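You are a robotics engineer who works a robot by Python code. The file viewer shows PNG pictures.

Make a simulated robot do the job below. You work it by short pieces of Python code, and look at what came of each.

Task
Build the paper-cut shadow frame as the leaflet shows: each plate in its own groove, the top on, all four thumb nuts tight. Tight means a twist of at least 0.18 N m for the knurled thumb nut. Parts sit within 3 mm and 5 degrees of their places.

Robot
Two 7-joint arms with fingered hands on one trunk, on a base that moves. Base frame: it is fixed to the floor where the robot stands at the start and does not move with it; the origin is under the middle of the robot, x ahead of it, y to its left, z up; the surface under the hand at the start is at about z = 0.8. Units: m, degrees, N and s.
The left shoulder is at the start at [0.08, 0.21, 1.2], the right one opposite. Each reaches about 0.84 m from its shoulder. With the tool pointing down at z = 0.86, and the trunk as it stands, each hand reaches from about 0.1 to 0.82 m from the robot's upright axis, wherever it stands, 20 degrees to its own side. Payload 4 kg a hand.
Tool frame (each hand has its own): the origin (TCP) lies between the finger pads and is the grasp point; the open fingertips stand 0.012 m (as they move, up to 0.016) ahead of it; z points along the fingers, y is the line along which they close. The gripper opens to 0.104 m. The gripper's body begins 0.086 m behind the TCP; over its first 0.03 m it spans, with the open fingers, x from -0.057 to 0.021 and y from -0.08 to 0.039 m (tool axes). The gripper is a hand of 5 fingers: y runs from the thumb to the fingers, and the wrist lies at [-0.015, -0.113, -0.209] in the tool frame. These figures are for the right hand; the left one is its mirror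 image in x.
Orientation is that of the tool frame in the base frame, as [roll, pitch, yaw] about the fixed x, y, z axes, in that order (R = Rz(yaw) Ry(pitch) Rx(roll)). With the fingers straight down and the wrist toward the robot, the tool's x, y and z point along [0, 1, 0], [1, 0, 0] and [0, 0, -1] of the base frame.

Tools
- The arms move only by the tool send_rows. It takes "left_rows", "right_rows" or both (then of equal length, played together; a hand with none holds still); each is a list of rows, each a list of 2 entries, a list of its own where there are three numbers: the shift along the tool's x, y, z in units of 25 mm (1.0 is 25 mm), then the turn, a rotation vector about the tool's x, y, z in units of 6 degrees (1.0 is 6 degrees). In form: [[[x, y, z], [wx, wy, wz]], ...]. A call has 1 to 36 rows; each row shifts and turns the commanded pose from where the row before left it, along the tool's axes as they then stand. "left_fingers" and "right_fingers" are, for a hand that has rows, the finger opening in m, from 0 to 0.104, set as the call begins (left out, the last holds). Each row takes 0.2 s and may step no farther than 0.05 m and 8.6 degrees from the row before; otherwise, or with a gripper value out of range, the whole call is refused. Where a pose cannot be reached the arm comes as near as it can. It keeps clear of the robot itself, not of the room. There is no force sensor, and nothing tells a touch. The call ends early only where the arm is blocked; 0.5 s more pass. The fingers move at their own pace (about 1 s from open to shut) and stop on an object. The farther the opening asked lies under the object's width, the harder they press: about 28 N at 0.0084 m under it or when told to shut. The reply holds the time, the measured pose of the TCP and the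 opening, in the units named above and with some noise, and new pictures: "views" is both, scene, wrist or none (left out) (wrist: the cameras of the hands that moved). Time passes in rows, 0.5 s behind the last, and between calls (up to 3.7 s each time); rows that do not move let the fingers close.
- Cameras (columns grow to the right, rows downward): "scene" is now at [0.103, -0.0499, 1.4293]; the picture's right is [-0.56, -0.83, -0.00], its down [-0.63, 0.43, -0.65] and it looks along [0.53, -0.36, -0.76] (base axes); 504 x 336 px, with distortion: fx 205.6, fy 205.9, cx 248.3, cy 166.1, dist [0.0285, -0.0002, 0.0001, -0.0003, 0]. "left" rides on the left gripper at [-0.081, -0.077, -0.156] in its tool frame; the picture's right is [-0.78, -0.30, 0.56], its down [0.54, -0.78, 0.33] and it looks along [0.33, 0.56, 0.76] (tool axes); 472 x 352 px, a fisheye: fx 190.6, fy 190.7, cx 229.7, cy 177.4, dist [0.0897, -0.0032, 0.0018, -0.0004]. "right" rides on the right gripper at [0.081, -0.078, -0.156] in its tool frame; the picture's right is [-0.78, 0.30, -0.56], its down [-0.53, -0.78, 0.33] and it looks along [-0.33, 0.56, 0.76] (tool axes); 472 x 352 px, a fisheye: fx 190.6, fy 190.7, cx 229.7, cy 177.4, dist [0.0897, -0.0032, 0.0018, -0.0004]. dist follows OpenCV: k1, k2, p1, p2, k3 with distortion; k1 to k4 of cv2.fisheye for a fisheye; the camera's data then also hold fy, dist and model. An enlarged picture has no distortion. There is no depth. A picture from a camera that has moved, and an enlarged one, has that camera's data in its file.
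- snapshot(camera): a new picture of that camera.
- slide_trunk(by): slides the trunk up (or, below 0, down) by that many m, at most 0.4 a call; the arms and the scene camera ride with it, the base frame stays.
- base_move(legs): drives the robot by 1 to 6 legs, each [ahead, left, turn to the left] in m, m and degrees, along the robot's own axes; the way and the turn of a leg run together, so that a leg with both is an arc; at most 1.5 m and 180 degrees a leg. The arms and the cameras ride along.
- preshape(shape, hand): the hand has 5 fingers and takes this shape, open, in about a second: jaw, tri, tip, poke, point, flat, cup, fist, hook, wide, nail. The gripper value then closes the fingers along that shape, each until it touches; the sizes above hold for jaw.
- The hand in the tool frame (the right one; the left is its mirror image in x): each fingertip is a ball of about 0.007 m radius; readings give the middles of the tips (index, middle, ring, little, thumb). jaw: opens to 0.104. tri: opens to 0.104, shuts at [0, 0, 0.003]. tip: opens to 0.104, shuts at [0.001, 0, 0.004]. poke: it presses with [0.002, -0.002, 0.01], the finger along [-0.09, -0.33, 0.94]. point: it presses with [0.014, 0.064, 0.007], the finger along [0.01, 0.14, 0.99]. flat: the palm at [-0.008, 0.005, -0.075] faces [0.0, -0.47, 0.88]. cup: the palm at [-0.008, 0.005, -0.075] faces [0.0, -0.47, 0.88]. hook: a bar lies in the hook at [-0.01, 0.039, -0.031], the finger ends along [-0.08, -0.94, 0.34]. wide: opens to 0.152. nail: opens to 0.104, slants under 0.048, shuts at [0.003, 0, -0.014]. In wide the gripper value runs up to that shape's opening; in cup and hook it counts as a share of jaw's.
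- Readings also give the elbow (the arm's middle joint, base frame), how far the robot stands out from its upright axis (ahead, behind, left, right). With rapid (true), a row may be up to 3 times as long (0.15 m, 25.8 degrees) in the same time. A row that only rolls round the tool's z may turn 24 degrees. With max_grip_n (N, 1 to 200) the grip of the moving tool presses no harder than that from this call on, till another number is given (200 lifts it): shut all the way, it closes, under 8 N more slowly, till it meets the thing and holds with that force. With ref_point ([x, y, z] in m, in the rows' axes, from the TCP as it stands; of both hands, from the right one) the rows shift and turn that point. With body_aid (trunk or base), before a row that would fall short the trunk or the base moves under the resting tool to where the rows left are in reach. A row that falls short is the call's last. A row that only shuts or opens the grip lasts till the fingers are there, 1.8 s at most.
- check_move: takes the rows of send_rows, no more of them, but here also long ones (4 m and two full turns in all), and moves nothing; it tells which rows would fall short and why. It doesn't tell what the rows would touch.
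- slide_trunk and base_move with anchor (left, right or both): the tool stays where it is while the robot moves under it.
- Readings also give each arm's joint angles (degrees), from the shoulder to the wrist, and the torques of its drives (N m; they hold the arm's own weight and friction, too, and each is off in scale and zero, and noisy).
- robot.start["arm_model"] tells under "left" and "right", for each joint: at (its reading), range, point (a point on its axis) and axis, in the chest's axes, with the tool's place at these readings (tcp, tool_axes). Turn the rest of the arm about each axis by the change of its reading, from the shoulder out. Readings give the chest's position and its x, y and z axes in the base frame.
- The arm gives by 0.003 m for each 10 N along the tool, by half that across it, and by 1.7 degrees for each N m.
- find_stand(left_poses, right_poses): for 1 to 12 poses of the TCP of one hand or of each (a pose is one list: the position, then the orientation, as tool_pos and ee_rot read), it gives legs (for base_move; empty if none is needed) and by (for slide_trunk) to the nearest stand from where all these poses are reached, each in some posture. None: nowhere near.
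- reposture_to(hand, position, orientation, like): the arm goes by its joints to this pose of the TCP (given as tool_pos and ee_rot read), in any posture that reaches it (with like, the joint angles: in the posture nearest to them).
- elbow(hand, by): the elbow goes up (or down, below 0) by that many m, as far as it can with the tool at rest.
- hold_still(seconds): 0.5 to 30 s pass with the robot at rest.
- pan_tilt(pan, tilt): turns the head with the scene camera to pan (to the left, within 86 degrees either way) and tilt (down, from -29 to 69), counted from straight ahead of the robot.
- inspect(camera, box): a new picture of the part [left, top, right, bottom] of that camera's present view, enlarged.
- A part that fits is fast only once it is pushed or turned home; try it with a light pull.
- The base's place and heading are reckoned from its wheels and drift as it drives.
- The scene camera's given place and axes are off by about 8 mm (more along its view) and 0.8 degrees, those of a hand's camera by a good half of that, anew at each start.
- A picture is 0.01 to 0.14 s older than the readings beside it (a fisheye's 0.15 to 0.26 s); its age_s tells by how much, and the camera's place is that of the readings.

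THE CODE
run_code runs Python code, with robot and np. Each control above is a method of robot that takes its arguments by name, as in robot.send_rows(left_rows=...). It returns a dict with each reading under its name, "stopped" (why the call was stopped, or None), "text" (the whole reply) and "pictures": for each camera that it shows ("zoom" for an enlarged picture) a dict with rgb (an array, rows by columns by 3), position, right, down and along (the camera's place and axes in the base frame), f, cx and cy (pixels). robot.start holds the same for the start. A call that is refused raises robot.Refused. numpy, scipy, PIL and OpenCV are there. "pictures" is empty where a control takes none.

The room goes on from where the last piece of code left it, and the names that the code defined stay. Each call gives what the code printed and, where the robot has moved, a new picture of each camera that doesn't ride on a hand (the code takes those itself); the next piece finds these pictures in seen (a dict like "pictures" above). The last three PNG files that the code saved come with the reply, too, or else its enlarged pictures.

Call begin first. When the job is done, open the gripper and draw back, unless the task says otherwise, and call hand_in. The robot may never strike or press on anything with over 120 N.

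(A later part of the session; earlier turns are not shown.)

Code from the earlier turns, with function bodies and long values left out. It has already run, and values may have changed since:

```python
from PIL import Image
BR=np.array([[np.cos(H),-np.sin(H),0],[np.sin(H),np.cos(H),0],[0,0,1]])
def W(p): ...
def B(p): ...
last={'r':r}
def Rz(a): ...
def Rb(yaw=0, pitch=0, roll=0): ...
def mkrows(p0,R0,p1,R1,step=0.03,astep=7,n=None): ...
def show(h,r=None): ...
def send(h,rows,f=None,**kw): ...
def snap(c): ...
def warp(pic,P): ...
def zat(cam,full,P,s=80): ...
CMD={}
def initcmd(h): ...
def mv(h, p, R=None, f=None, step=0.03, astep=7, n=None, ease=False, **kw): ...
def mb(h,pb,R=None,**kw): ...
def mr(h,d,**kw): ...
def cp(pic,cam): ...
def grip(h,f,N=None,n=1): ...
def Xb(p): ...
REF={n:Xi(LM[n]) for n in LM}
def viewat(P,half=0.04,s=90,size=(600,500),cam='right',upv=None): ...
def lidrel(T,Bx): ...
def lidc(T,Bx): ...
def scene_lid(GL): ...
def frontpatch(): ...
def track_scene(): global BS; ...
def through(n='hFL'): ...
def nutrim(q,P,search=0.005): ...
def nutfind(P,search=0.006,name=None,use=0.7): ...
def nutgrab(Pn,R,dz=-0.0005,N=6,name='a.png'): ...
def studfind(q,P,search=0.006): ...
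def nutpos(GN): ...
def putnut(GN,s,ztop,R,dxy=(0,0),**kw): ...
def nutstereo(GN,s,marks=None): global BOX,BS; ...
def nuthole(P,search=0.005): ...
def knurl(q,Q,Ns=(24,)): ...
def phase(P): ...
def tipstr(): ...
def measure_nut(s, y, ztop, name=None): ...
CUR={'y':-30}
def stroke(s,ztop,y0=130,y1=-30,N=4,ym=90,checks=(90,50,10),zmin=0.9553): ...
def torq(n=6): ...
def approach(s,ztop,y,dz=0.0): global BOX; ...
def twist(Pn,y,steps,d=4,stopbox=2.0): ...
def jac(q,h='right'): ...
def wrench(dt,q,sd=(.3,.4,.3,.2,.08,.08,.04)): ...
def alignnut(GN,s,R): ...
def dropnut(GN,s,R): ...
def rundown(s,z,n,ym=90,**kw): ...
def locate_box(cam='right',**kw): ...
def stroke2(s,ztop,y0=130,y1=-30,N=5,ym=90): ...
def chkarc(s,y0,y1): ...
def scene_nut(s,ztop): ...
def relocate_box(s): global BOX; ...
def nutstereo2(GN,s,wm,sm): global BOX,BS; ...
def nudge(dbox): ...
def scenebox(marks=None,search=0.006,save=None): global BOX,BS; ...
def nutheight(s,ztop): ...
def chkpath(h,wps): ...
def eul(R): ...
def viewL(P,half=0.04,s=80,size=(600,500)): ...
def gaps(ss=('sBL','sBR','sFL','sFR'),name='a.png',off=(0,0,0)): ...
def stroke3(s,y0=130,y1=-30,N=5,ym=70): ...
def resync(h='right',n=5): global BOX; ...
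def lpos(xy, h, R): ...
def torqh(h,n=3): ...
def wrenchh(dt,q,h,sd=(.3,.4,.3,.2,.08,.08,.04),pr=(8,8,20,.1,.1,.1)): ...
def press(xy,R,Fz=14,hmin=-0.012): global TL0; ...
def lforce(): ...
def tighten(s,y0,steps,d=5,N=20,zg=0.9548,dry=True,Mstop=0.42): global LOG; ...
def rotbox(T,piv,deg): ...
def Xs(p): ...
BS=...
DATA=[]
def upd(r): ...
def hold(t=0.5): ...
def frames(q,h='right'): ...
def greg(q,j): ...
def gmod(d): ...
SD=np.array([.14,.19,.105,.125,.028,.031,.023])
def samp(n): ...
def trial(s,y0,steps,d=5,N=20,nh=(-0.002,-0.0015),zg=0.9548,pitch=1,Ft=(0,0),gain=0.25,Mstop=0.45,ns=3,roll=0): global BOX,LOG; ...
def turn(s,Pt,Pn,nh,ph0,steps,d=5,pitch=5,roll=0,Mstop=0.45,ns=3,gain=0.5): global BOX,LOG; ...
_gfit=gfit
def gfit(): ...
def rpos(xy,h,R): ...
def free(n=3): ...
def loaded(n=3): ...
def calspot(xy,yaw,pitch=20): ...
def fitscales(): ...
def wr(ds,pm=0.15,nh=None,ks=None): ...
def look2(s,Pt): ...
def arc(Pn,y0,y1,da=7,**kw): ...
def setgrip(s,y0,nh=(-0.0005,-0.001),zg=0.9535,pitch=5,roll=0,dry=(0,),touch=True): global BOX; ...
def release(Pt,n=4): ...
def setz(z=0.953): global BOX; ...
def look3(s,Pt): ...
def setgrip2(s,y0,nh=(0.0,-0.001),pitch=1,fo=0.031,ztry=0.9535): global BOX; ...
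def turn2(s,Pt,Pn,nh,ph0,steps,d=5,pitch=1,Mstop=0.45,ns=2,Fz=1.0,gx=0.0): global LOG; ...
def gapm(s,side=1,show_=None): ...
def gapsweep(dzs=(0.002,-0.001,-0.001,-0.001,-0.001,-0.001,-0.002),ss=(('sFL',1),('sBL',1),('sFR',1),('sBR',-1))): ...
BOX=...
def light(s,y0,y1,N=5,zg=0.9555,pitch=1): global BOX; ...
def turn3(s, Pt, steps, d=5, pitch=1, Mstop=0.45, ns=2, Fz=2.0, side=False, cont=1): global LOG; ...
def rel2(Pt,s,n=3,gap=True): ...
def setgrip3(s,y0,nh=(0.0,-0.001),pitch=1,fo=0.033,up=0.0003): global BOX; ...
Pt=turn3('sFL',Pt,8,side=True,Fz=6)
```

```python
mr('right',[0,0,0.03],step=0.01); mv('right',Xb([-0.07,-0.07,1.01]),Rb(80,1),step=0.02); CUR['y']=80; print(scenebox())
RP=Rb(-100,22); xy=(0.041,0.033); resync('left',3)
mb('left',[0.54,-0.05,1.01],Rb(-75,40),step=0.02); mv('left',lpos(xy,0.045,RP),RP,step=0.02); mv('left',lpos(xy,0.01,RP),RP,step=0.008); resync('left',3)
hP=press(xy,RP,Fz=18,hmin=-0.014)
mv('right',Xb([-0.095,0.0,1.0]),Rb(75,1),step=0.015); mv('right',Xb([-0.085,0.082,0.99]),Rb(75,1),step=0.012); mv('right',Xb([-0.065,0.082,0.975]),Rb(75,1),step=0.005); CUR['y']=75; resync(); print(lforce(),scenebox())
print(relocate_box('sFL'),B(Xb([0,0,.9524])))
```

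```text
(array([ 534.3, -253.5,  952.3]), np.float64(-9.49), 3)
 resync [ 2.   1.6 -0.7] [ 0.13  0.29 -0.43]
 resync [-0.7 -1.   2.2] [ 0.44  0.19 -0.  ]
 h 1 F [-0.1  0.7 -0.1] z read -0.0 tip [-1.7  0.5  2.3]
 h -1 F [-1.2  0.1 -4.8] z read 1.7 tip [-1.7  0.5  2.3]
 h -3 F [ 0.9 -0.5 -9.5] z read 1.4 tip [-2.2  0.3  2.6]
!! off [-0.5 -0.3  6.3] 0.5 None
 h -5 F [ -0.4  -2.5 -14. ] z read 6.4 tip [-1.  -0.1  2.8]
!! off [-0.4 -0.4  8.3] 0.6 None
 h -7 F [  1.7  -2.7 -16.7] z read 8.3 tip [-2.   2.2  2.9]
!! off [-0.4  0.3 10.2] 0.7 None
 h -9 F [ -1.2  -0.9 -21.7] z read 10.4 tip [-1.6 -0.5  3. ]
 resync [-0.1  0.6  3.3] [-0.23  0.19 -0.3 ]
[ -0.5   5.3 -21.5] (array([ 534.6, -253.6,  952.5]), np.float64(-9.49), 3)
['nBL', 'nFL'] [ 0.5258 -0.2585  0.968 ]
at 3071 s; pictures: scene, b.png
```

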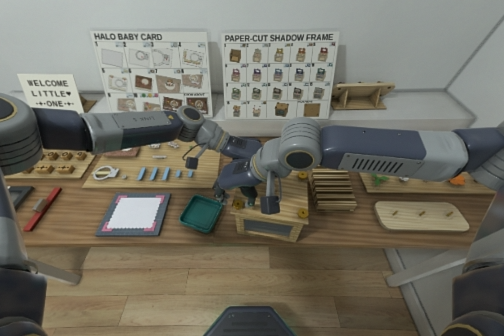

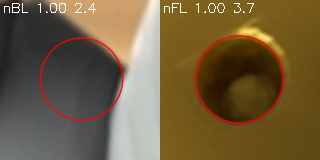

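```python
BOX=(BS[0].copy(),BS[1].copy()); setz()
def quick(s,y0,y1,N=22,ask=0.012,nh=(0.0003,-0.002),up=0.0005,pitch=1,da=5):
    Pt=setgrip3(s,y0,nh=nh,pitch=pitch,up=up,fo=0.036)
    R=Rb(y0,pitch); nh_=np.array([*nh,0]); Pn=CMD['right'][0]+R@nh_
    grip('right',ask,N); ds=samp(1); p0,a0,Q,q=phase(Pt); w=wr(ds)[0]; print(' gripped: phase %.1f w %.1f'%(p0,ds[-1]['w']*1000),np.round(w,2),tipstr())
    rows=[]; p,R0=CMD['right']
    for y in np.linspace(y0,y1,int(abs(y1-y0)/da)+1)[1:]:
        R=Rb(y,pitch); rows+=mkrows(p,R0,Pn-R@nh_,R,n=1); p,R0=Pn-R@nh_,R
    r=send('right',rows); CMD['right']=(p,R0); CUR['y']=y1; DATA[-1]['bad']=True; d0=DATA[-1]
    ds=samp(3); p1,a1,Q,q=phase(Pt); ih=R.T@(Q-p)
    print(' turned to %d: Mz series'%y1,[float(round(-wr([d])[0][5],2)) for d in [d0]+ds],'phase %.1f (%.2f) lag mod15 %.1f'%(p1,a1,(p1-p0-(y1-y0))%15),'nut',np.round(ih[:2]*1000,1),'w %.1f'%(ds[-1]['w']*1000),tipstr())
    im,v=viewat(Pt,0.03,70,(480,480)); IMS.append(im)
    p1=phase(Pt)[0]; grip('right',0.036,n=3); hold(); DATA[-1]['bad']=True; p2=phase(Pt)[0]; grip('right',0.042,n=1); mr('right',[0,0,0.008],step=0.004); op=samp(3); gfit(); w,sd,res=wr(ds); w2=wr(op)[0]
    print(' held-open',np.round(w-w2,2),'res %.1f'%res,'phase %.1f -> %.1f'%(p1,p2),scenebox())
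    return -(w-w2)[5]
IMS=[]
quick('sFL',90,50); quick('sFL',90,50)
Image.fromarray(np.hstack(IMS)).save('a.png'); print(lforce())
```

```text
resync [-2.2  1.  -1. ] [-0.21  0.2  -0.07]
fz [-0.1, -0.4, -0.1, -1.9] z top 0.9552 phase 0.5 nut [ 0. -2.] free [-1.2  0.5 -3.3  0.2 -0.3 -0.2] [[8.3, 24.4, 3.9], [-9.1, 25.8, 2.9], [-0.5, -25.6, 3.4]]
 gripped: phase 14.7 w 16.3 [-0.15  4.13 -2.93 -0.    0.01 -0.02] [[8.3, 13.6, 3.5], [-8.9, 15.2, 3.0], [-1.4, -18.8, 2.8]]
 turned to 50: Mz series [0.13, 0.12, 0.1, -0.08] phase 7.4 (0.01) lag mod15 2.7 nut [-1.3 -2.4] w 9.5 [[8.1, 9.0, 3.2], [-9.0, 9.1, 3.7], [-2.2, -4.0, 0.5]]
 held-open [ -2.65  -2.1  -17.97   0.05   0.08   0.02] res 1.2 phase 7.2 -> 11.9 (array([ 532.9, -252.4,  952.6]), np.float64(-10.0), 2)
 resync [ 1.8 -1.  -1.2] [ 0.01  0.21 -0.1 ]
fz [0.7, -0.1, -0.4, -1.5, -5.3] z top 0.9552 phase 11.1 nut [-1.  -1.3] free [ 0.3  0.3 -1.4  0.1  0.1  0. ] [[9.4, 23.9, 4.6], [-8.9, 24.5, 4.1], [-0.3, -25.7, 3.4]]
 gripped: phase 10.2 w 15.1 [ 1.81  1.37 -0.66  0.07  0.04 -0.02] [[9.2, 11.9, 4.3], [-9.1, 15.0, 4.6], [0.4, -17.0, 3.1]]
 turned to 50: Mz series [0.2, -0.04, 0.12, 0.1] phase 14.1 (0.03) lag mod15 13.9 nut [ 1.3 -1.4] w 14.2 [[7.8, 10.8, 3.1], [-9.3, 10.9, 2.8], [-1.0, -14.6, 1.9]]
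 held-open [-0.55  2.16  0.21 -0.12 -0.03 -0.09] res 1.2 phase 14.3 -> 0.4 (array([ 533.4, -252.6,  952.6]), np.float64(-10.16), 2)
[  2.   -1.  -19.6]
at 3127 s; pictures: scene, a.png
```

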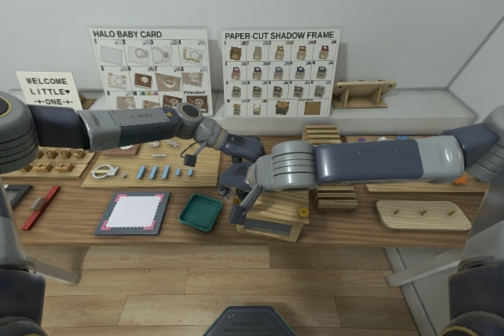

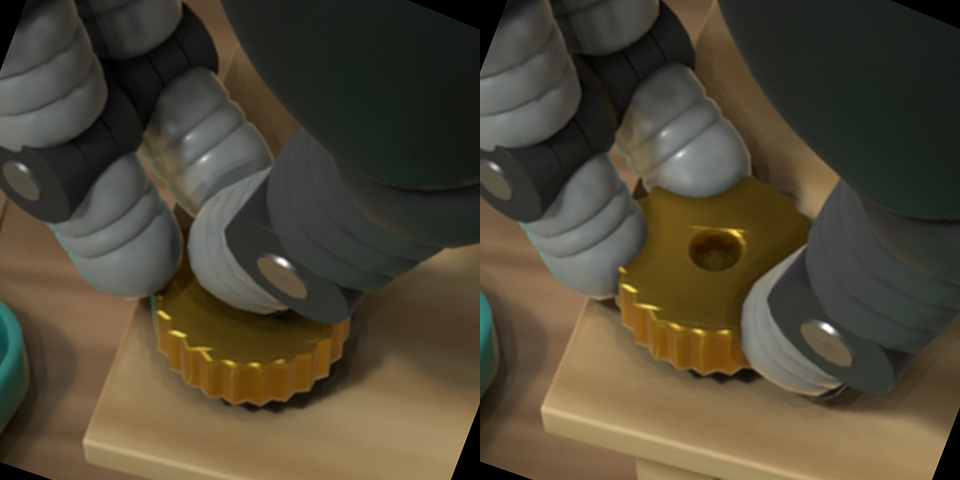

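```python
Pt=setgrip3('sFL',75,nh=(0.0003,-0.002),up=0.0003,fo=0.036)
for N in (5,8,11,14,17):
    grip('right',0.0,N); ds=samp(5); T=np.array([d['t'] for d in ds]); p,a,Q,q=phase(Pt); tp=np.array(last['r']['right_fingertips'])[[0,1,4]]*1000
    ih=Rb(75,1).T@(Q-CMD['right'][0])*1000; Rr=np.hypot(tp[:,0]-ih[0],tp[:,1]-ih[1])
    print(N,'sd',np.round(T.std(0)[[2,3,4,5,6]],2),'w',[round(d['w']*1000,1) for d in ds],'R',np.round(Rr,1),'z',tp[:,2],'phase %.1f'%p,np.round(wr(ds)[0],2))
    if Rr.min()<14.5: break
look3('sFL',Pt); rel2(Pt,'sFL',gap=False)
```

```text
resync [-1.3 -0.1  0.4] [-0.23  0.19 -0.32]
fz [0.9, 0.9, -0.7, -2.6] z top 0.9554 phase 0.6 nut [ 0.3 -1.8] free [ 0.4  0.5  1.2 -0.3  0.2  0.2] [[7.6, 24.9, 4.0], [-9.2, 25.3, 4.2], [-0.5, -26.2, 3.4]]
5 sd [0.18 0.19 0.06 0.04 0.02] w [15.9, 17.0, 16.1, 15.7, 15.7] R [15.8 18.5 17. ] z [4.6 4.7 3.2] phase 0.7 [ 0.72 -0.06 -0.16 -0.06  0.02 -0.01]
8 sd [0.07 0.05 0.02 0.01 0.02] w [16.6, 16.6, 16.6, 16.6, 16.6] R [15.8 17.7 17.2] z [4.6 3.7 3.2] phase 0.6 [ 1.39 -0.34  0.74 -0.03  0.   -0.03]
11 sd [0.1  0.08 0.02 0.03 0.01] w [16.9, 16.9, 16.9, 16.9, 16.4] R [15.7 18.5 17.1] z [4.6 4.1 2.8] phase 0.8 [ 1.65  0.42  1.26 -0.1   0.01 -0.02]
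14 sd [0.07 0.06 0.05 0.02 0.01] w [15.9, 15.9, 15.9, 15.9, 15.9] R [14.7 19.  17.1] z [4.3 3.9 2.8] phase 0.8 [ 0.96  0.    0.97 -0.02  0.01  0.01]
17 sd [0.09 0.27 0.11 0.02 0.04] w [15.3, 15.3, 14.8, 14.8, 14.8] R [15.5 18.2 17.1] z [4.3 4.4 2.8] phase 0.8 [ 1.17  0.04  0.81  0.01 -0.09 -0.1 ]
held-open [ 2.32 -0.01  0.74 -0.02 -0.05 -0.07] res 0.1 phase 0.9 -> 0.8  (array([ 533.3, -252.5,  952.5]), np.float64(-10.15), 3)
at 3166 s; pictures: scene, a.png
```

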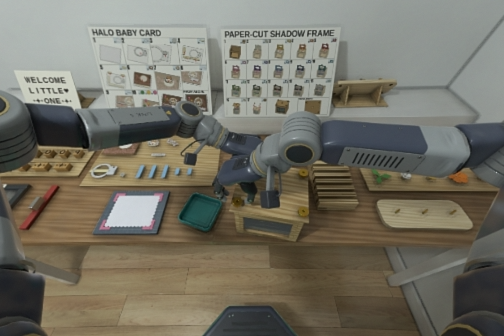

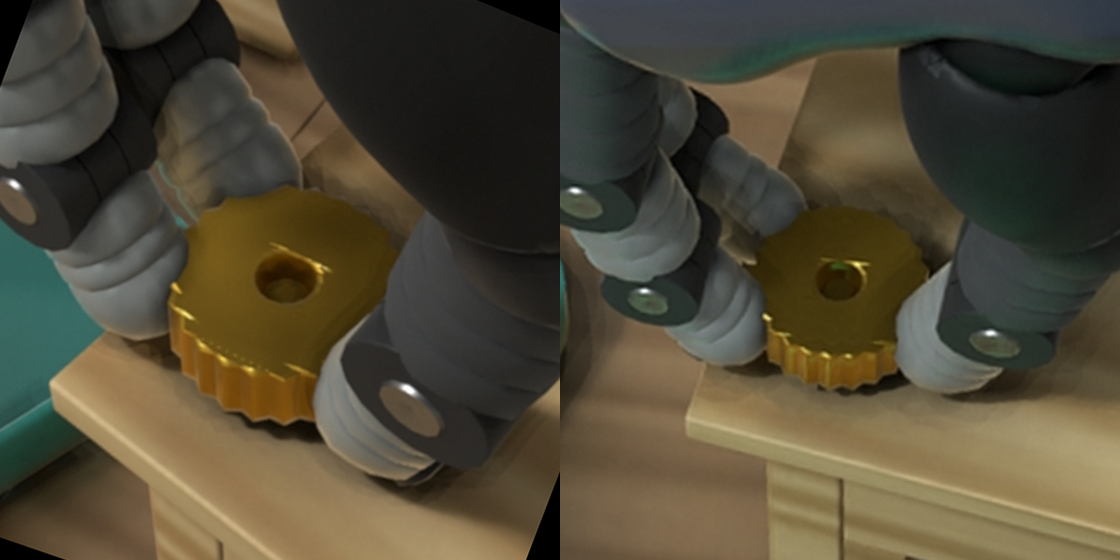

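```python
runs=[];cur=[]
for d in DATA:
    if d['w']<0.025 and not d.get('poke') and 'tip' not in d: cur.append(d)
    elif cur: runs.append(cur); cur=[]
if cur: runs.append(cur)
for g in runs:
    if len(g)<8: continue
    st=[];c=[]
    for d in g:
        if d['hold']: c.append(d)
        elif c: st.append(c); c=[]
    if c: st.append(c)
    s=' '.join('%.1f/%.0f'%(np.sqrt(np.mean((np.diff([d['t'] for d in c],axis=0)[:,2:]/SD[2:])**2)/2),c[-1]['w']*1000) for c in st if len(c)>1)
    print('%.0f'%g[0]['time'],s)
```

```text
1964 2.1/14 2.1/14 1.5/14 7.6/15 4.5/12 1.9/12 1.4/11 4.2/0
2003 1.0/16 1.7/14 2.1/15 2.7/16
2035 0.6/17 0.8/17 1.0/15 1.1/15
2174 1.9/11 7.2/12 0.9/12 2.3/11 0.9/11 1.4/11
2227 2.8/17 1.2/16 0.9/16 2.1/16 1.2/16 2.0/16 1.0/16 0.9/15 2.0/15 3.2/15 2.9/14 1.7/14 3.5/10
2285 0.8/15 0.4/13 1.7/13 1.4/12 3.4/12 4.2/12 1.8/12
2366 0.9/14 1.6/14
2401 3.7/14 1.7/13 0.6/13 1.3/13 0.5/12 1.2/13 0.4/13 1.4/12
2447 1.6/18 0.8/17 1.9/18 1.2/18 2.0/18 0.8/18 1.2/17 1.8/17 0.4/17 0.9/18
2493 1.8/16 0.4/16 1.2/15 0.5/15 4.5/14 1.2/15 0.8/15
2535 1.5/15 0.7/14 1.0/14 1.3/14 1.6/15 0.8/15 1.9/14 0.5/14 1.0/15
2576 1.9/16 1.2/16 0.9/15 2.2/16 2.2/15 0.6/16 0.7/16 1.9/16 0.6/15
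2699 1.0/17 0.9/17 1.2/16 1.0/17 0.6/17 1.0/16 0.7/16 0.9/16 0.7/16 1.2/16
2743 1.2/17 0.8/17 1.8/16 1.1/15 2.8/16 1.6/15 1.2/16 2.5/15 11.0/12
2786 1.0/16 0.7/16 0.7/16 2.4/16 2.2/15 0.8/15 0.5/15 1.7/13 0.6/12 2.9/10
2837 1.2/16 0.7/16 2.6/15 8.2/0 4.0/0 13.3/0
2949 1.6/18 0.3/14 1.7/14 1.1/15 0.5/15 1.0/15 0.5/15 0.5/16 1.4/14 0.5/14
2990 1.3/16 1.0/17 1.7/15
3017 1.4/12 1.0/13 1.4/12 0.9/12 1.2/11 0.4/11 3.4/9
3144 1.5/16 0.6/17 0.8/16 0.9/16 1.3/15
at 3166 s; pictures: none, as the robot has not moved
```

```python
Pt=setgrip3('sFL',100,nh=(0.0008,-0.0028),up=0.0003,fo=0.038); grip('right',0.0,10); Pt=turn3('sFL',Pt,10,d=6,Fz=0); look3('sFL',Pt); rel2(Pt,'sFL',gap=False); print(lforce())
```

```text
 resync [ 1.9  1.4 -0.3] [-0.   0.  -0.2]
fz [-0.2, 0.4, 0.1, -0.2, -1.6, -6.4] z top 0.9545 phase 0.6 nut [ 0.1 -1.7] free [ 0.4  0.7 -0.9 -0.2  0.1  0.1] [[7.7, 25.2, 3.0], [-9.0, 26.2, 4.2], [0.2, -26.3, 3.5]]
100 turned -0.2(0.06) Mz 0.07(0.8) Ftool [ 2.5 -0.2  0.4] Mxy [-0.02 -0.14] nut [ 0.6 -1.7] w17.3 -10.15 [[8.2, 13.6, 3.6], [-9.0, 12.7, 4.3], [-0.3, -20.5, 3.0]]
94 turned -0.6(0.05) Mz -0.04(1.2) Ftool [ 2.1  0.3 -2.3] Mxy [0.04 0.14] nut [-0.1 -1.5] w16.7 -10.13 [[8.2, 13.6, 3.6], [-9.5, 13.9, 4.0], [-0.5, -18.9, 3.1]]
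88 turned -0.4(0.05) Mz -0.00(1.9) Ftool [-4.3 -1.5  2. ] Mxy [-0.06  0.08] nut [-0.2 -0.8] w16.4 -10.14 [[8.2, 13.6, 3.6], [-9.5, 13.9, 4.0], [1.7, -17.5, 3.0]]
82 turned 0.2(0.07) Mz 0.07(0.7) Ftool [-5.4 -1.3  0.3] Mxy [0.06 0.04] nut [-1.2 -1.1] w16.6 -10.12 [[8.7, 11.8, 3.6], [-8.7, 15.6, 3.3], [0.4, -18.0, 2.1]]
76 turned -0.8(0.05) Mz 0.04(0.9) Ftool [-4.7  1.1  0.8] Mxy [0.09 0.09] nut [-1.4 -1.7] w16.6 -10.15 [[9.1, 12.3, 4.0], [-8.3, 15.1, 3.6], [-0.9, -18.8, 2.4]]
70 turned -1.0(0.02) Mz 0.05(1.2) Ftool [-3.4  0.1 -2.2] Mxy [0.13 0.13] nut [-1.1 -1.6] w17.4 -10.12 [[9.1, 12.3, 4.0], [-8.7, 15.0, 4.4], [-0.5, -18.8, 4.2]]
64 turned -1.1(0.04) Mz 0.17(2.6) Ftool [ 0.2 -0.6  2.1] Mxy [ 0.18 -0.08] nut [-0.3 -0.9] w18.1 -10.11 [[8.4, 13.3, 3.3], [-9.9, 14.4, 2.9], [0.0, -17.5, 2.8]]
58 turned -1.3(0.05) Mz 0.32(0.9) Ftool [-1.2 -1.6  3.5] Mxy [-0.14 -0.15] nut [-0.7 -0.4] w18.3 -10.1 [[8.4, 13.3, 3.3], [-9.8, 14.6, 3.2], [0.1, -17.7, 1.8]]
52 turned -7.1(0.05) Mz 0.37(1.4) Ftool [-0.6  0.4 -0.2] Mxy [ 0.15 -0.23] nut [-0.7 -0.7] w19.1 -10.12 [[8.4, 13.3, 3.3], [-9.0, 15.1, 2.7], [-0.1, -17.6, 1.7]]
46 turned -5.4(0.04) Mz 0.24(1.5) Ftool [-3.3 -2.3 -1.3] Mxy [-0.08 -0.3 ] nut [-2.2 -0.9] w17.9 -10.12 [[9.2, 11.9, 2.9], [-7.5, 16.6, 3.1], [4.9, -16.3, 2.4]]
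40 turned -5.8(0.04) Mz 0.06(0.7) Ftool [-6.7 -1.5 -0.4] Mxy [-0.03 -0.04] nut [-2.9 -0.4] w17.7 -10.12 [[9.2, 12.4, 3.0], [-9.0, 15.9, 3.9], [1.1, -16.0, 2.0]]
held-open [ 2.81 -6.26  0.62 -0.05 -0.11 -0.08] res 0.6 phase 9.7 -> 9.1  (array([ 533.4, -252.3,  952.6]), np.float64(-10.12), 1)
[  2.4   3.7 -22.1]
at 3213 s; pictures: scene, a.png
```

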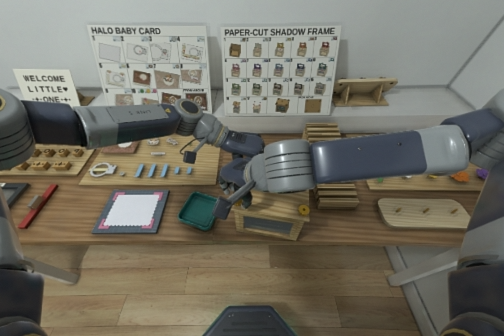

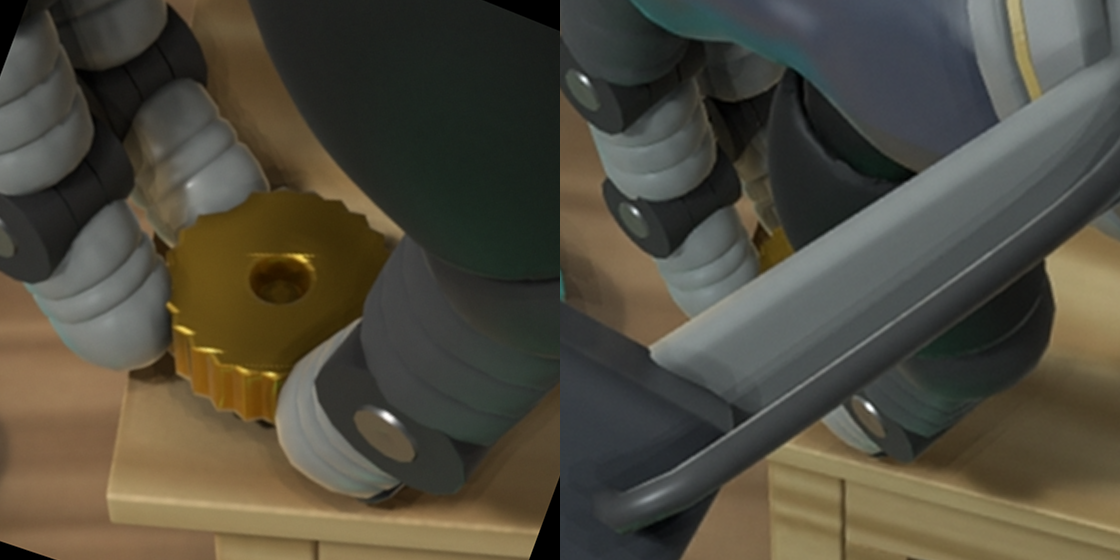

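```python
def steps_of(g):
    st=[];c=[]
    for d in g:
        if d['hold']: c.append(d)
        elif c: st.append(c); c=[]
    if c: st.append(c)
    return st
def allruns(t0=0,pms=(0.15,0.03)):
    runs=[];cur=[]
    for d in DATA:
        if d['w']<0.025 and not d.get('poke') and 'tip' not in d: cur.append(d)
        elif cur: runs.append(cur); cur=[]
    for g in runs:
        if len(g)<8 or g[0]['time']<t0: continue
        for pm in pms:
            print('%.0f'%g[0]['time'],pm,' '.join('%.2f(%.0f)'%(-wr(c,pm=pm)[0][5],wr(c,pm=pm)[2]) for c in steps_of(g) if len(c)>1))
gfit(); allruns(); _gfit()
```

```text
1964 0.15 -0.02(2) -0.11(1) -0.08(0) 0.14(1) 0.18(1) 0.26(1) 0.02(1) 0.04(1)
1964 0.03 -0.02(3) -0.08(1) -0.04(1) 0.06(2) 0.10(3) 0.12(4) 0.15(4) 0.10(2)
2003 0.15 -0.00(0) 0.15(1) 0.19(1) 0.23(1)
2003 0.03 0.01(2) 0.14(2) 0.26(3) 0.40(5)
2035 0.15 0.03(1) -0.04(1) -0.03(1) -0.03(1)
2035 0.03 0.01(2) 0.02(2) 0.04(2) 0.02(1)
2174 0.15 0.02(1) 0.02(0) 0.37(1) 0.48(1) 0.49(1) 0.60(1)
2174 0.03 0.01(1) 0.07(1) 0.30(1) 0.46(1) 0.63(3) 0.71(3)
2227 0.15 0.01(0) 0.01(2) 0.13(1) 0.17(0) 0.28(0) 0.25(1) 0.05(0) 0.13(0) 0.41(1) 0.21(1) 0.42(1) 0.42(1) -0.08(2)
2227 0.03 -0.02(1) 0.03(2) 0.14(1) 0.17(1) 0.21(1) 0.12(3) 0.08(1) 0.13(0) 0.35(2) 0.35(3) 0.45(2) 0.44(2) -0.05(2)
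2285 0.15 -0.07(2) 0.10(0) 0.11(1) 0.10(1) 0.35(1) 0.45(1) 0.54(3)
2285 0.03 -0.02(2) 0.09(1) 0.13(1) 0.23(3) 0.39(2) 0.56(3) 0.55(4)
2366 0.15 -0.05(1) 0.05(1)
2366 0.03 -0.03(3) 0.09(3)
2401 0.15 -0.06(2) 0.03(2) 0.06(1) 0.01(1) -0.02(1) 0.10(0) 0.07(1) 0.10(0)
2401 0.03 -0.03(2) 0.02(2) 0.03(2) 0.04(2) 0.04(2) 0.05(1) 0.06(2) 0.06(1)
2447 0.15 0.14(3) -0.01(1) 0.10(1) -0.05(1) 0.17(4) 0.03(0) 0.03(3) 0.17(2) 0.03(1) 0.09(1)
2447 0.03 0.03(4) 0.03(2) 0.04(2) 0.02(2) 0.07(4) 0.02(1) 0.01(3) 0.08(3) 0.02(1) 0.05(2)
2493 0.15 -0.00(2) 0.05(1) 0.03(1) 0.05(0) 0.01(0) 0.01(1) 0.07(1)
2493 0.03 -0.01(2) 0.04(2) 0.06(2) 0.05(2) 0.01(1) 0.02(3) 0.04(2)
2535 0.15 -0.03(0) 0.05(1) 0.03(1) 0.05(1) -0.03(0) 0.06(0) 0.03(1) 0.09(1) 0.12(1)
2535 0.03 -0.02(1) 0.02(2) 0.03(1) -0.00(2) -0.02(0) 0.03(1) 0.01(1) 0.08(1) 0.03(3)
2576 0.15 0.11(1) 0.15(2) 0.06(0) 0.11(2) -0.06(1) 0.06(1) 0.03(1) 0.10(0) 0.02(1)
2576 0.03 0.03(3) 0.06(3) 0.04(1) 0.03(3) 0.00(2) 0.06(2) 0.06(1) 0.07(1) 0.04(2)
2699 0.15 0.05(1) 0.01(1) -0.04(0) 0.09(1) 0.08(0) 0.05(1) 0.04(1) 0.08(0) 0.06(0) 0.08(1)
2699 0.03 0.03(1) 0.03(1) 0.00(1) 0.06(2) 0.06(1) 0.04(2) 0.04(1) 0.06(1) 0.05(0) 0.04(2)
2743 0.15 -0.06(2) 0.03(1) 0.01(2) 0.01(2) -0.06(1) 0.15(1) -0.03(1) 0.04(2) 0.04(0)
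2743 0.03 -0.02(2) 0.04(1) 0.00(2) -0.01(2) 0.02(3) 0.08(3) 0.02(2) 0.06(3) 0.08(1)
2786 0.15 0.09(2) -0.08(1) 0.07(1) -0.04(3) -0.05(2) 0.12(0) 0.10(0) -0.06(1) 0.07(0) -0.03(1)
2786 0.03 0.01(3) 0.01(2) 0.05(1) 0.03(3) 0.08(4) 0.10(1) 0.10(0) -0.01(2) 0.06(0) -0.05(5)
2837 0.15 -0.14(1) -0.16(0) -0.08(1) -0.01(1) 0.01(1) -0.04(2)
2837 0.03 -0.20(3) -0.20(1) -0.08(4) -0.03(3) -0.06(3) 0.00(3)
2949 0.15 -0.03(0) 0.03(1) -0.01(3) 0.07(1) 0.12(3) 0.08(2) 0.05(0) 0.09(1) 0.06(2) 0.05(0)
2949 0.03 -0.03(1) 0.01(1) 0.03(3) 0.06(2) 0.08(4) 0.04(2) 0.05(1) 0.08(2) -0.01(3) 0.02(1)
2990 0.15 0.04(1) 0.08(1) 0.02(1)
2990 0.03 0.01(3) 0.04(1) 0.03(1)
3017 0.15 -0.04(2) 0.07(1) 0.13(1) 0.12(0) 0.15(2) 0.16(1) 0.06(1)
3017 0.03 -0.02(4) 0.04(1) 0.11(1) 0.11(1) 0.12(2) 0.14(1) 0.01(3)
3144 0.15 0.01(1) 0.03(0) 0.02(1) -0.01(0) 0.08(1)
3144 0.03 0.01(1) 0.03(1) 0.02(2) -0.01(1) 0.05(1)
3183 0.15 0.08(1) -0.04(1) -0.00(2) 0.07(1) 0.03(1) 0.05(1) 0.17(3) 0.32(1) 0.36(1) 0.25(1) 0.08(0)
3183 0.03 0.01(2) 0.04(2) 0.03(2) 0.08(1) 0.08(2) 0.12(3) 0.14(4) 0.23(3) 0.26(4) 0.08(5) 0.02(2)
 j1 rms 0.159 pairdiff 0.126 off -2.12 fric -0.000
 j2 rms 0.189 pairdiff 0.183 off 1.85 fric -0.032
 j3 rms 0.135 pairdiff 0.117 off -1.00 fric -0.008
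 j4 rms 0.179 pairdiff 0.148 off -1.03 fric -0.024
 j5 rms 0.044 pairdiff 0.030 off -0.07 fric -0.007
 j6 rms 0.074 pairdiff 0.033 off 0.11 fric -0.006
 j7 rms 0.032 pairdiff 0.023 off -0.38 fric -0.007
at 3213 s; pictures: none, as the robot has not moved
```

```python
wr.__defaults__=(0.04,None,None)
Pt=setgrip3('sFL',85,nh=(0.0008,-0.002),up=0.0003,fo=0.038); grip('right',0.0,15); Pt=turn3('sFL',Pt,10,d=5,Fz=0,Mstop=0.42); look3('sFL',Pt); rel2(Pt,'sFL',gap=False); print(lforce())
```

```text
resync [-2.5 -0.5  0.5] [-0.18  0.1  -0.2 ]
fz [0.2, -0.1, -0.1, -2.2] z top 0.9553 phase 8.9 nut [ 0.8 -1.9] free [-0.1 -0.2 -0.2 -0.  -0.   0. ] [[9.3, 25.7, 4.4], [-8.8, 26.6, 3.8], [-0.1, -27.2, 3.1]]
85 turned -0.0(0.04) Mz -0.00(3.0) Ftool [-0.2  0.  -0.3] Mxy [ 0.03 -0.02] nut [ 0.6 -1.7] w14.4 -10.11 [[9.8, 12.4, 4.9], [-8.5, 12.8, 2.5], [0.2, -20.1, 2.7]]
80 turned -0.4(0.04) Mz 0.03(0.9) Ftool [-2.9 -0.2  0.7] Mxy [ 0. -0.] nut [ 0.2 -1.8] w13.8 -10.14 [[10.4, 10.7, 4.7], [-8.4, 13.2, 4.6], [0.7, -18.7, 2.8]]
75 turned -1.0(0.04) Mz 0.05(1.3) Ftool [-4.4  0.7  0.4] Mxy [0.02 0.02] nut [-0.1 -1.8] w13.8 -10.12 [[10.3, 11.5, 4.0], [-8.1, 14.4, 3.2], [0.3, -18.3, 2.6]]
70 turned -1.3(0.03) Mz 0.11(0.7) Ftool [-4.8  0.5  0.3] Mxy [0.01 0.02] nut [-0.8 -1.9] w14.0 -10.11 [[9.7, 10.1, 4.2], [-8.1, 14.4, 3.2], [0.2, -18.8, 2.7]]
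65 turned -1.5(0.03) Mz 0.15(0.8) Ftool [-5.1 -0.9 -0.9] Mxy [-0.01  0.02] nut [-1.2 -1.7] w14.0 -10.11 [[9.7, 10.1, 4.2], [-8.1, 14.4, 3.2], [0.2, -18.8, 2.7]]
60 turned -1.5(0.04) Mz 0.15(0.5) Ftool [-4.6 -0.6 -0.4] Mxy [0.   0.02] nut [-0.9 -1.7] w13.9 -10.12 [[9.7, 10.1, 4.2], [-8.5, 15.3, 4.6], [-0.3, -18.7, 2.5]]
55 turned -2.0(0.04) Mz 0.21(1.9) Ftool [-3.9  2.2 -0.3] Mxy [0.03 0.  ] nut [-1.1 -1.8] w13.4 -10.15 [[9.6, 8.7, 4.3], [-8.5, 15.3, 4.6], [-0.3, -18.7, 2.5]]
50 turned -1.7(0.00) Mz -0.06(4.5) Ftool [-4.8 -4.9  0.7] Mxy [-0.09 -0.03] nut [1.8 4.2] w3.7 -10.15 [[8.8, 6.3, 5.2], [-9.2, 6.6, 3.3], [13.9, -6.1, 0.7]]
stop
held-open [-0.07 -7.34 -1.47  0.   -0.01  0.02] res 1.0 phase 14.9 -> 10.3  (array([ 533.3, -252.4,  952.6]), np.float64(-10.15), 1)
[  0.2  -6.9 -19.2]
at 3252 s; pictures: scene, a.png
```

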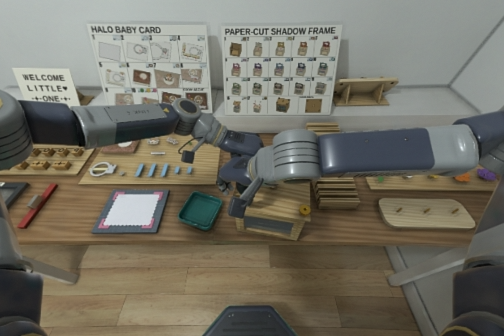

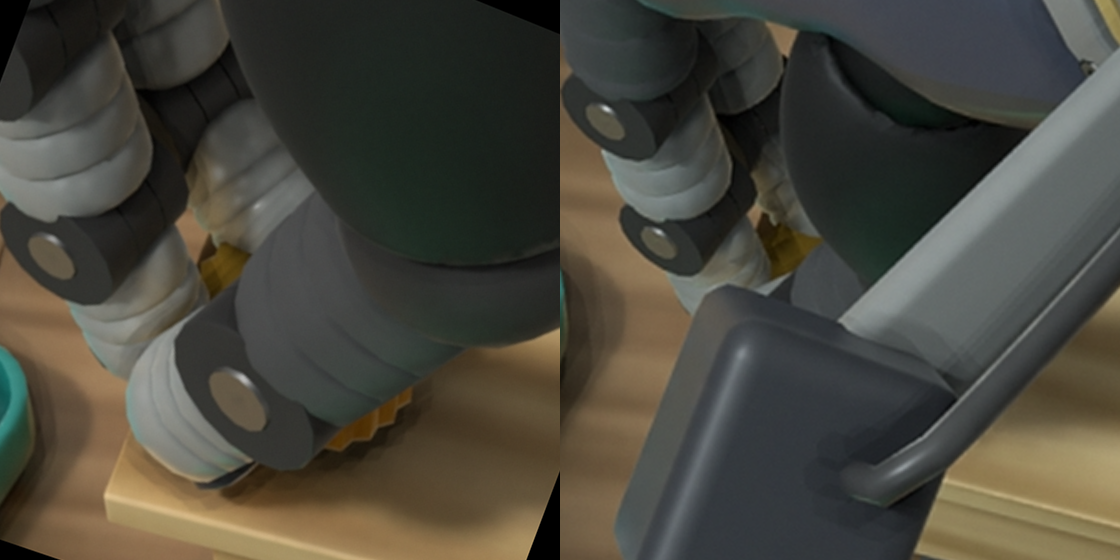

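```python
def turn4(s,Pt,steps,d=4,pitch=1,Mstop=0.42,ns=2,gx=0.7,maxturn=25):
    global LOG
    LOG=[]; y=CUR['y']; b0=scenebox(); R=Rb(y,pitch); php,amp,Q,q=phase(Pt); tot=0; nh=R.T@(Q-CMD['right'][0]); nh[2]=0; Pn=CMD['right'][0]+R@nh
    for i in range(steps+1):
        if i: y-=d; R=Rb(y,pitch); mv('right',Pn-R@nh,R,astep=4); CUR['y']=y
        ds=samp(ns); ph,amp,Q,q=phase(Pt); ih=R.T@(Q-CMD['right'][0]); w,sd,res=wr(ds,nh=ih*[1,1,0]+[0,0,0.004])
        exp=-d*0.5 if i else 0; dph=(ph-php-exp+7.5)%15-7.5+exp; tot+=dph; php=ph; b=scenebox()
        F=R.T@W(w[:3]); LOG.append((y,tot,w,ds)); tp=np.array(last['r']['right_fingertips'])
        print('%d turned %.1f(%.2f) Mz %.2f/%.2f(%.1f) Ftool'%(y,tot,amp,-w[5],-wr(ds,pm=0.15)[0][5],res),np.round(F,1),'nut',np.round(ih[:2]*1000,1),'w%.1f'%(ds[-1]['w']*1000),b[1],tipstr())
        if np.linalg.norm(Q-Pt)<0.003: Pt=Q
        Pn=Pn+R@np.clip(np.array([gx*(ih[0]-nh[0])*1000,-0.1*F[1],-0.15*min(F[2],0)]),-0.8,0.8)/1000
        if abs(b[1]-b0[1])>0.7 or np.linalg.norm((b[0]-b0[0])[:2])>2 or -w[5]>Mstop or tot<-maxturn or np.hypot(*F[:2])>9 or tp[1][1]<0.0085 or tp[0][1]<0.009 or tp[4][1]>-0.0145: print('stop'); break
    return Pt
Pt=setgrip3('sFL',66,nh=(0.002,-0.002),up=0.0003,fo=0.038); grip('right',0.0,20); Pt=turn4('sFL',Pt,8); look3('sFL',Pt); rel2(Pt,'sFL',gap=False); print(lforce())
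```

```text
resync [ 1.   1.2 -0.2] [-0.09  0.32  0.  ]
fz [-0.1, 0.7, -0.9, -4.8] z top 0.9560 phase 10.1 nut [ 1.7 -2.5] free [-0.1  0.2 -0.1 -0.  -0.  -0. ] [[9.3, 26.2, 3.8], [-8.8, 27.5, 4.2], [-0.2, -28.1, 3.4]]
66 turned 1.4(0.03) Mz 0.00/-0.00(0.9) Ftool [-0.2  2.8 -0.4] nut [ 1.5 -1.6] w13.6 -10.36 [[8.9, 12.5, 3.1], [-9.2, 11.8, 3.2], [1.4, -18.0, 2.7]]
62 turned 0.4(0.03) Mz 0.06/0.06(1.2) Ftool [-1.7  0.9 -3.1] nut [ 1.2 -1.7] w13.5 -10.39 [[8.9, 12.5, 3.1], [-9.2, 11.8, 3.2], [-0.3, -18.1, 2.5]]
58 turned -0.4(0.03) Mz 0.08/0.01(3.0) Ftool [-3.2  1.9 -1.4] nut [ 1.1 -1.8] w14.2 -10.37 [[8.9, 12.5, 3.1], [-9.2, 13.4, 3.8], [-1.2, -17.8, 3.4]]
54 turned -2.3(0.02) Mz 0.16/0.10(1.8) Ftool [-3.8  1.1 -1.2] nut [ 1.  -1.8] w14.3 -10.43 [[8.9, 12.5, 3.1], [-9.3, 14.5, 4.4], [-0.5, -17.9, 3.1]]
50 turned -5.8(0.02) Mz 0.29/0.34(1.7) Ftool [-4.6  2.2 -0.7] nut [ 1.5 -1.6] w14.3 -10.44 [[8.9, 12.5, 3.1], [-9.3, 14.5, 4.4], [0.3, -17.6, 1.8]]
46 turned -6.9(0.04) Mz 0.13/0.25(4.5) Ftool [-3.6  5.5  2.8] nut [ 2.  -0.8] w11.0 -10.44 [[8.0, 11.2, 3.9], [-10.5, 9.9, 2.9], [-2.0, -17.8, 3.1]]
42 turned -8.3(0.04) Mz 0.09/0.14(2.3) Ftool [-2.7 -0.7  1.7] nut [ 2.1 -0.5] w10.4 -10.44 [[8.1, 10.5, 3.2], [-8.5, 11.5, 3.5], [-1.9, -17.6, 3.4]]
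38 turned -8.4(0.03) Mz 0.11/0.12(0.4) Ftool [-3.  -0.   2.3] nut [ 1.8 -0.4] w10.2 -10.44 [[9.7, 10.1, 4.1], [-7.0, 11.1, 4.7], [-5.5, -17.1, 2.2]]
34 turned -10.5(0.03) Mz 0.11/0.17(1.9) Ftool [-2.3  3.1  7.2] nut [ 1.9 -0.1] w8.2 -10.47 [[11.5, 8.9, 4.0], [-11.5, 11.9, 4.2], [-5.3, -13.7, 2.2]]
stop
held-open [ -5.68  10.62 -17.58  -0.03  -0.01   0.05] res 3.1 phase 5.3 -> 4.5  (array([ 528.7, -243.9,  952.6]), np.float64(-10.49), 1)
[ -1.1  -0.4 -16.9]
at 3293 s; pictures: scene, a.png
```

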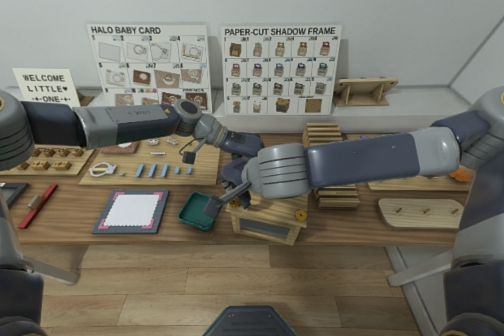

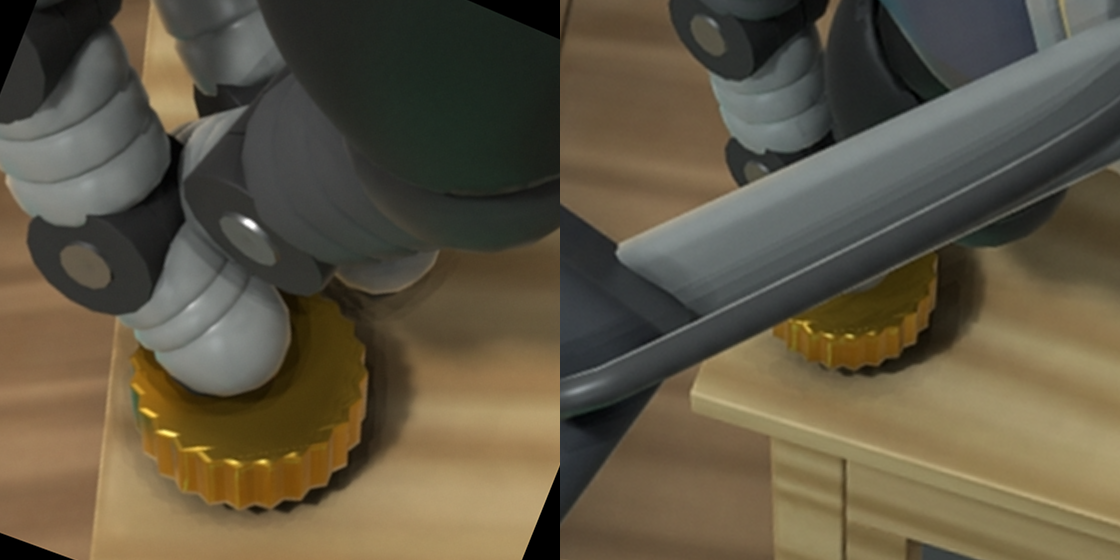

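```python
initcmd('right'); mr('right',[-0.01,0,0.015],step=0.005); arc(Xb([-0.08,0.082,0.995]),CUR['y'],70); mv('right',Xb([-0.10,0.0,1.005]),Rb(75,1),step=0.015); mv('right',Xb([-0.06,-0.15,1.02]),Rb(75,1),step=0.02); CUR['y']=75
def findbox(marks=('nFL','nFR','nBR')):
    global BS
    fs=cp(snap('scene'),'scene'); z=cp(zat('scene',fs,Xs([0,0,0.955]),110),'scene')
    g=np.linspace(-0.13,0.13,521); U,V=np.meshgrid(g,g,indexing='ij'); c=Xs([0,0,0.955])
    P=c+np.stack([U,V,0*U],-1)@BR.T; im=warp(z,P)[0].astype(float)
    gold=((im[...,0]-im[...,2])/(im[...,0]+im[...,2]+1)>0.55)&(im[...,0]>35)
    from scipy import ndimage as ni
    lab,n=ni.label(ni.binary_opening(ni.binary_fill_holes(gold),iterations=4)); out=[]
    for i in range(1,n+1):
        m=lab==i
        if m.sum()>900: out.append(B(c)[:2]+[U[m].max()-0.0128,(V[m].max()+V[m].min())/2])
    print('gold blobs',np.round(out,4)); Image.fromarray(im[::-1,::-1].astype(np.uint8)).save('b.png'); return out
ob=findbox()
im,v=viewat(Xs([-0.02,0.0,0.90]),0.2,150,(1100,850),'scene'); Image.fromarray(im).save('a.png'); print(lforce())
```

```text
gold blobs [[ 0.4454 -0.3107]
 [ 0.4834 -0.1524]
 [ 0.5614 -0.3377]]
[  0.1  -5.4 -16.9]
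at 3301 s; pictures: scene, b.png, a.png
```

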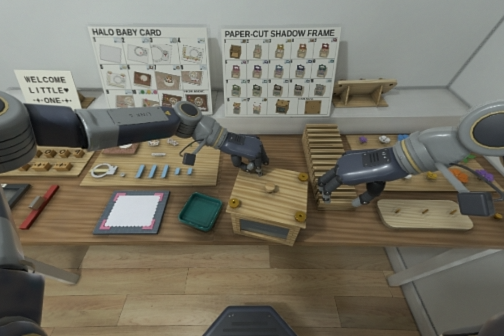

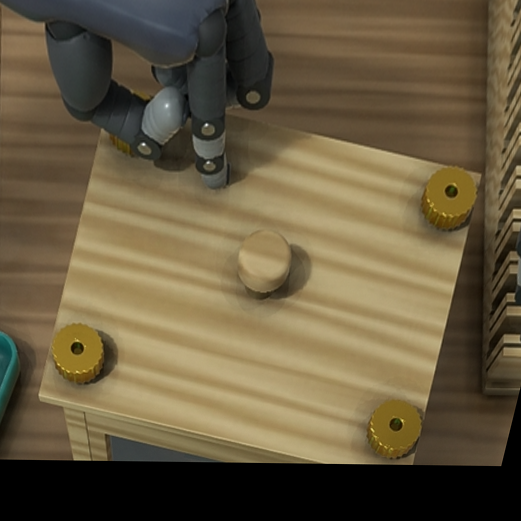

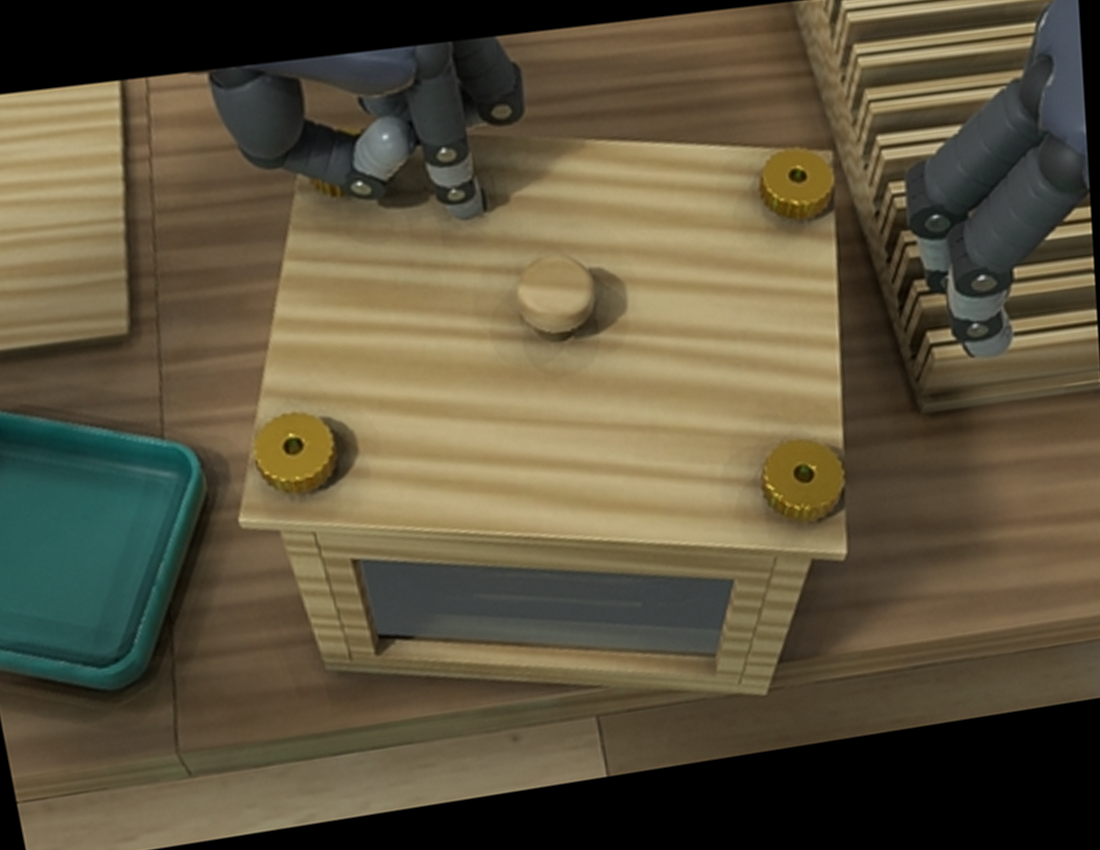

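```python
mr('left',[0,0,0.02],step=0.004); mr('left',[0,0,0.04],step=0.012); resync('left',3); mb('left',[0.52,0.05,1.05],Rb(-70,22),step=0.025)
def setBS(u,v,yaw):
    global BS
    c=W(np.array([u,v,0.9526])); R_=Rz(yaw)@BR; BS=(c-R_@[0,0,0.9524],R_)
setBS(0.5225,-0.245,-13.4); print(scenebox(search=0.008),scenebox())
mb('right',[0.46,-0.42,1.04],Rb(60,10),step=0.02)
r=upd(robot.preshape(shape='poke',hand='right'))
r=upd(robot.base_move(legs=[[-0.12,0,0]])); print(r['stopped'],r['robot x, y, heading']); hold(); initcmd('left'); initcmd('right'); show('left'); show('right')
print(scenebox(search=0.008),scenebox(save='b.png'))
for yw,pt in [(5,65),(15,65),(25,60)]:
    R=Rb(yw,pt); print(yw,pt,end=' '); chkpath('right',[(B(Xs([-0.14,-0.10,0.98])),Rb(35,30)),(B(Xs([-0.12,-0.077,0.87])),R),(B(Xs([-0.04,-0.07,0.86])),R)])
```

```text
resync [-0.3  0.1  0.6] [ 0.14  0.39 -0.37]
(array([ 524. , -246.1,  952.5]), np.float64(-13.4), 4) (array([ 524. , -246.1,  952.5]), np.float64(-13.42), 4)
None [-0.0877, -0.1618, -23.7]
left t=3315 bench [0.4012 0.0508 1.0471] roll,pitch,yaw [ -0.3  22.  -69.9] w 0.0 q [84.8, 102.1, -97.4, 100.1, -20.4, 56.5, 100.2] elb [0.072 0.322 1.248] stop None
right t=3315 bench [ 0.3405 -0.4186  1.0414] roll,pitch,yaw [-0.3  9.8 60.1] w 0.0 q [91.5, 77.7, -71.3, 118.4, 114.0, -73.1, -34.7] elb [ 0.032 -0.685  1.115] stop None
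(array([ 522.9, -245.4,  952.4]), np.float64(-13.37), 4) (array([ 523. , -245.4,  952.4]), np.float64(-13.36), 4)
5 65 8 every row is in reach
right fingertips at the last pose, as now bent (base frame): [[0.311, -0.466, 0.859], [0.263, -0.461, 0.876], [0.249, -0.473, 0.876], [0.24, -0.484, 0.878], [0.273, -0.448, 0.874]]
15 65 8 every row is in reach
right fingertips at the last pose, as now bent (base frame): [[0.311, -0.465, 0.859], [0.263, -0.469, 0.876], [0.252, -0.483, 0.876], [0.244, -0.495, 0.878], [0.27, -0.455, 0.874]]
25 60 7 every row is in reach
right fingertips at the last pose, as now bent (base frame): [[0.311, -0.464, 0.859], [0.266, -0.476, 0.88], [0.257, -0.493, 0.881], [0.252, -0.506, 0.883], [0.27, -0.461, 0.877]]
at 3315 s; pictures: scene, b.png
```

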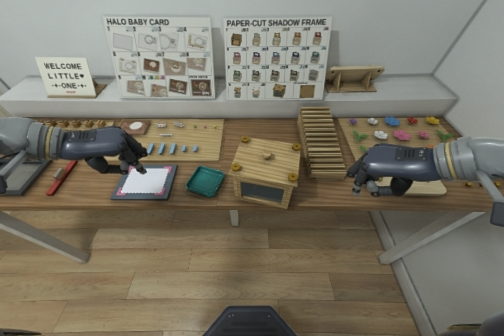

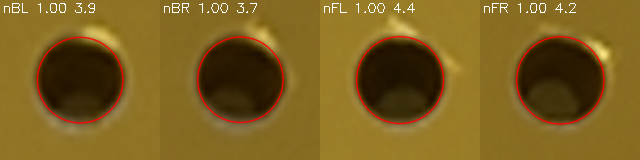

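```python
R=Rb(3,72); TIPR=np.array([0.0015,0.002,0.004])
wp=[(B(Xs([-0.15,-0.10,0.98])),Rb(35,30)),(B(Xs([-0.13,-0.077,0.87])),R),(B(Xs([-0.095,-0.077,0.862])-R@TIPR),R)]
chkpath('right',wp+[(B(Xs([-0.035,-0.07,0.86])),R)])
for p,R_ in wp: mb('right',p,R_,step=0.02)
hold(); resync(); show('right')
im,v=viewat(Xs([-0.07,-0.077,0.862]),0.06,120,(640,640)); i2,v=viewat(Xs([-0.07,-0.05,0.87]),0.12,90,(640,640),'scene'); Image.fromarray(np.hstack([im,i2])).save('a.png')
```

```text
9 every row is in reach
right fingertips at the last pose, as now bent (base frame): [[0.315, -0.469, 0.859], [0.266, -0.462, 0.871], [0.252, -0.474, 0.869], [0.241, -0.484, 0.87], [0.276, -0.45, 0.869]]
!! off [-15.2 -12.4  71.7] 35.2 None
!! off [-18.9  -5.4  61.2] 35.2 None
 resync [-19.1  -5.   60.9] [ 2.37 28.36 20.64]
right t=3322 bench [ 0.3892 -0.3051  0.9224] roll,pitch,yaw [-3.5 43.7 27.1] w 0.0 q [97.7, 58.2, -141.7, 128.0, -60.0, -27.6, 95.2] elb [ 0.015 -0.653  1.041] stop None
at 3322 s; pictures: scene, a.png
```

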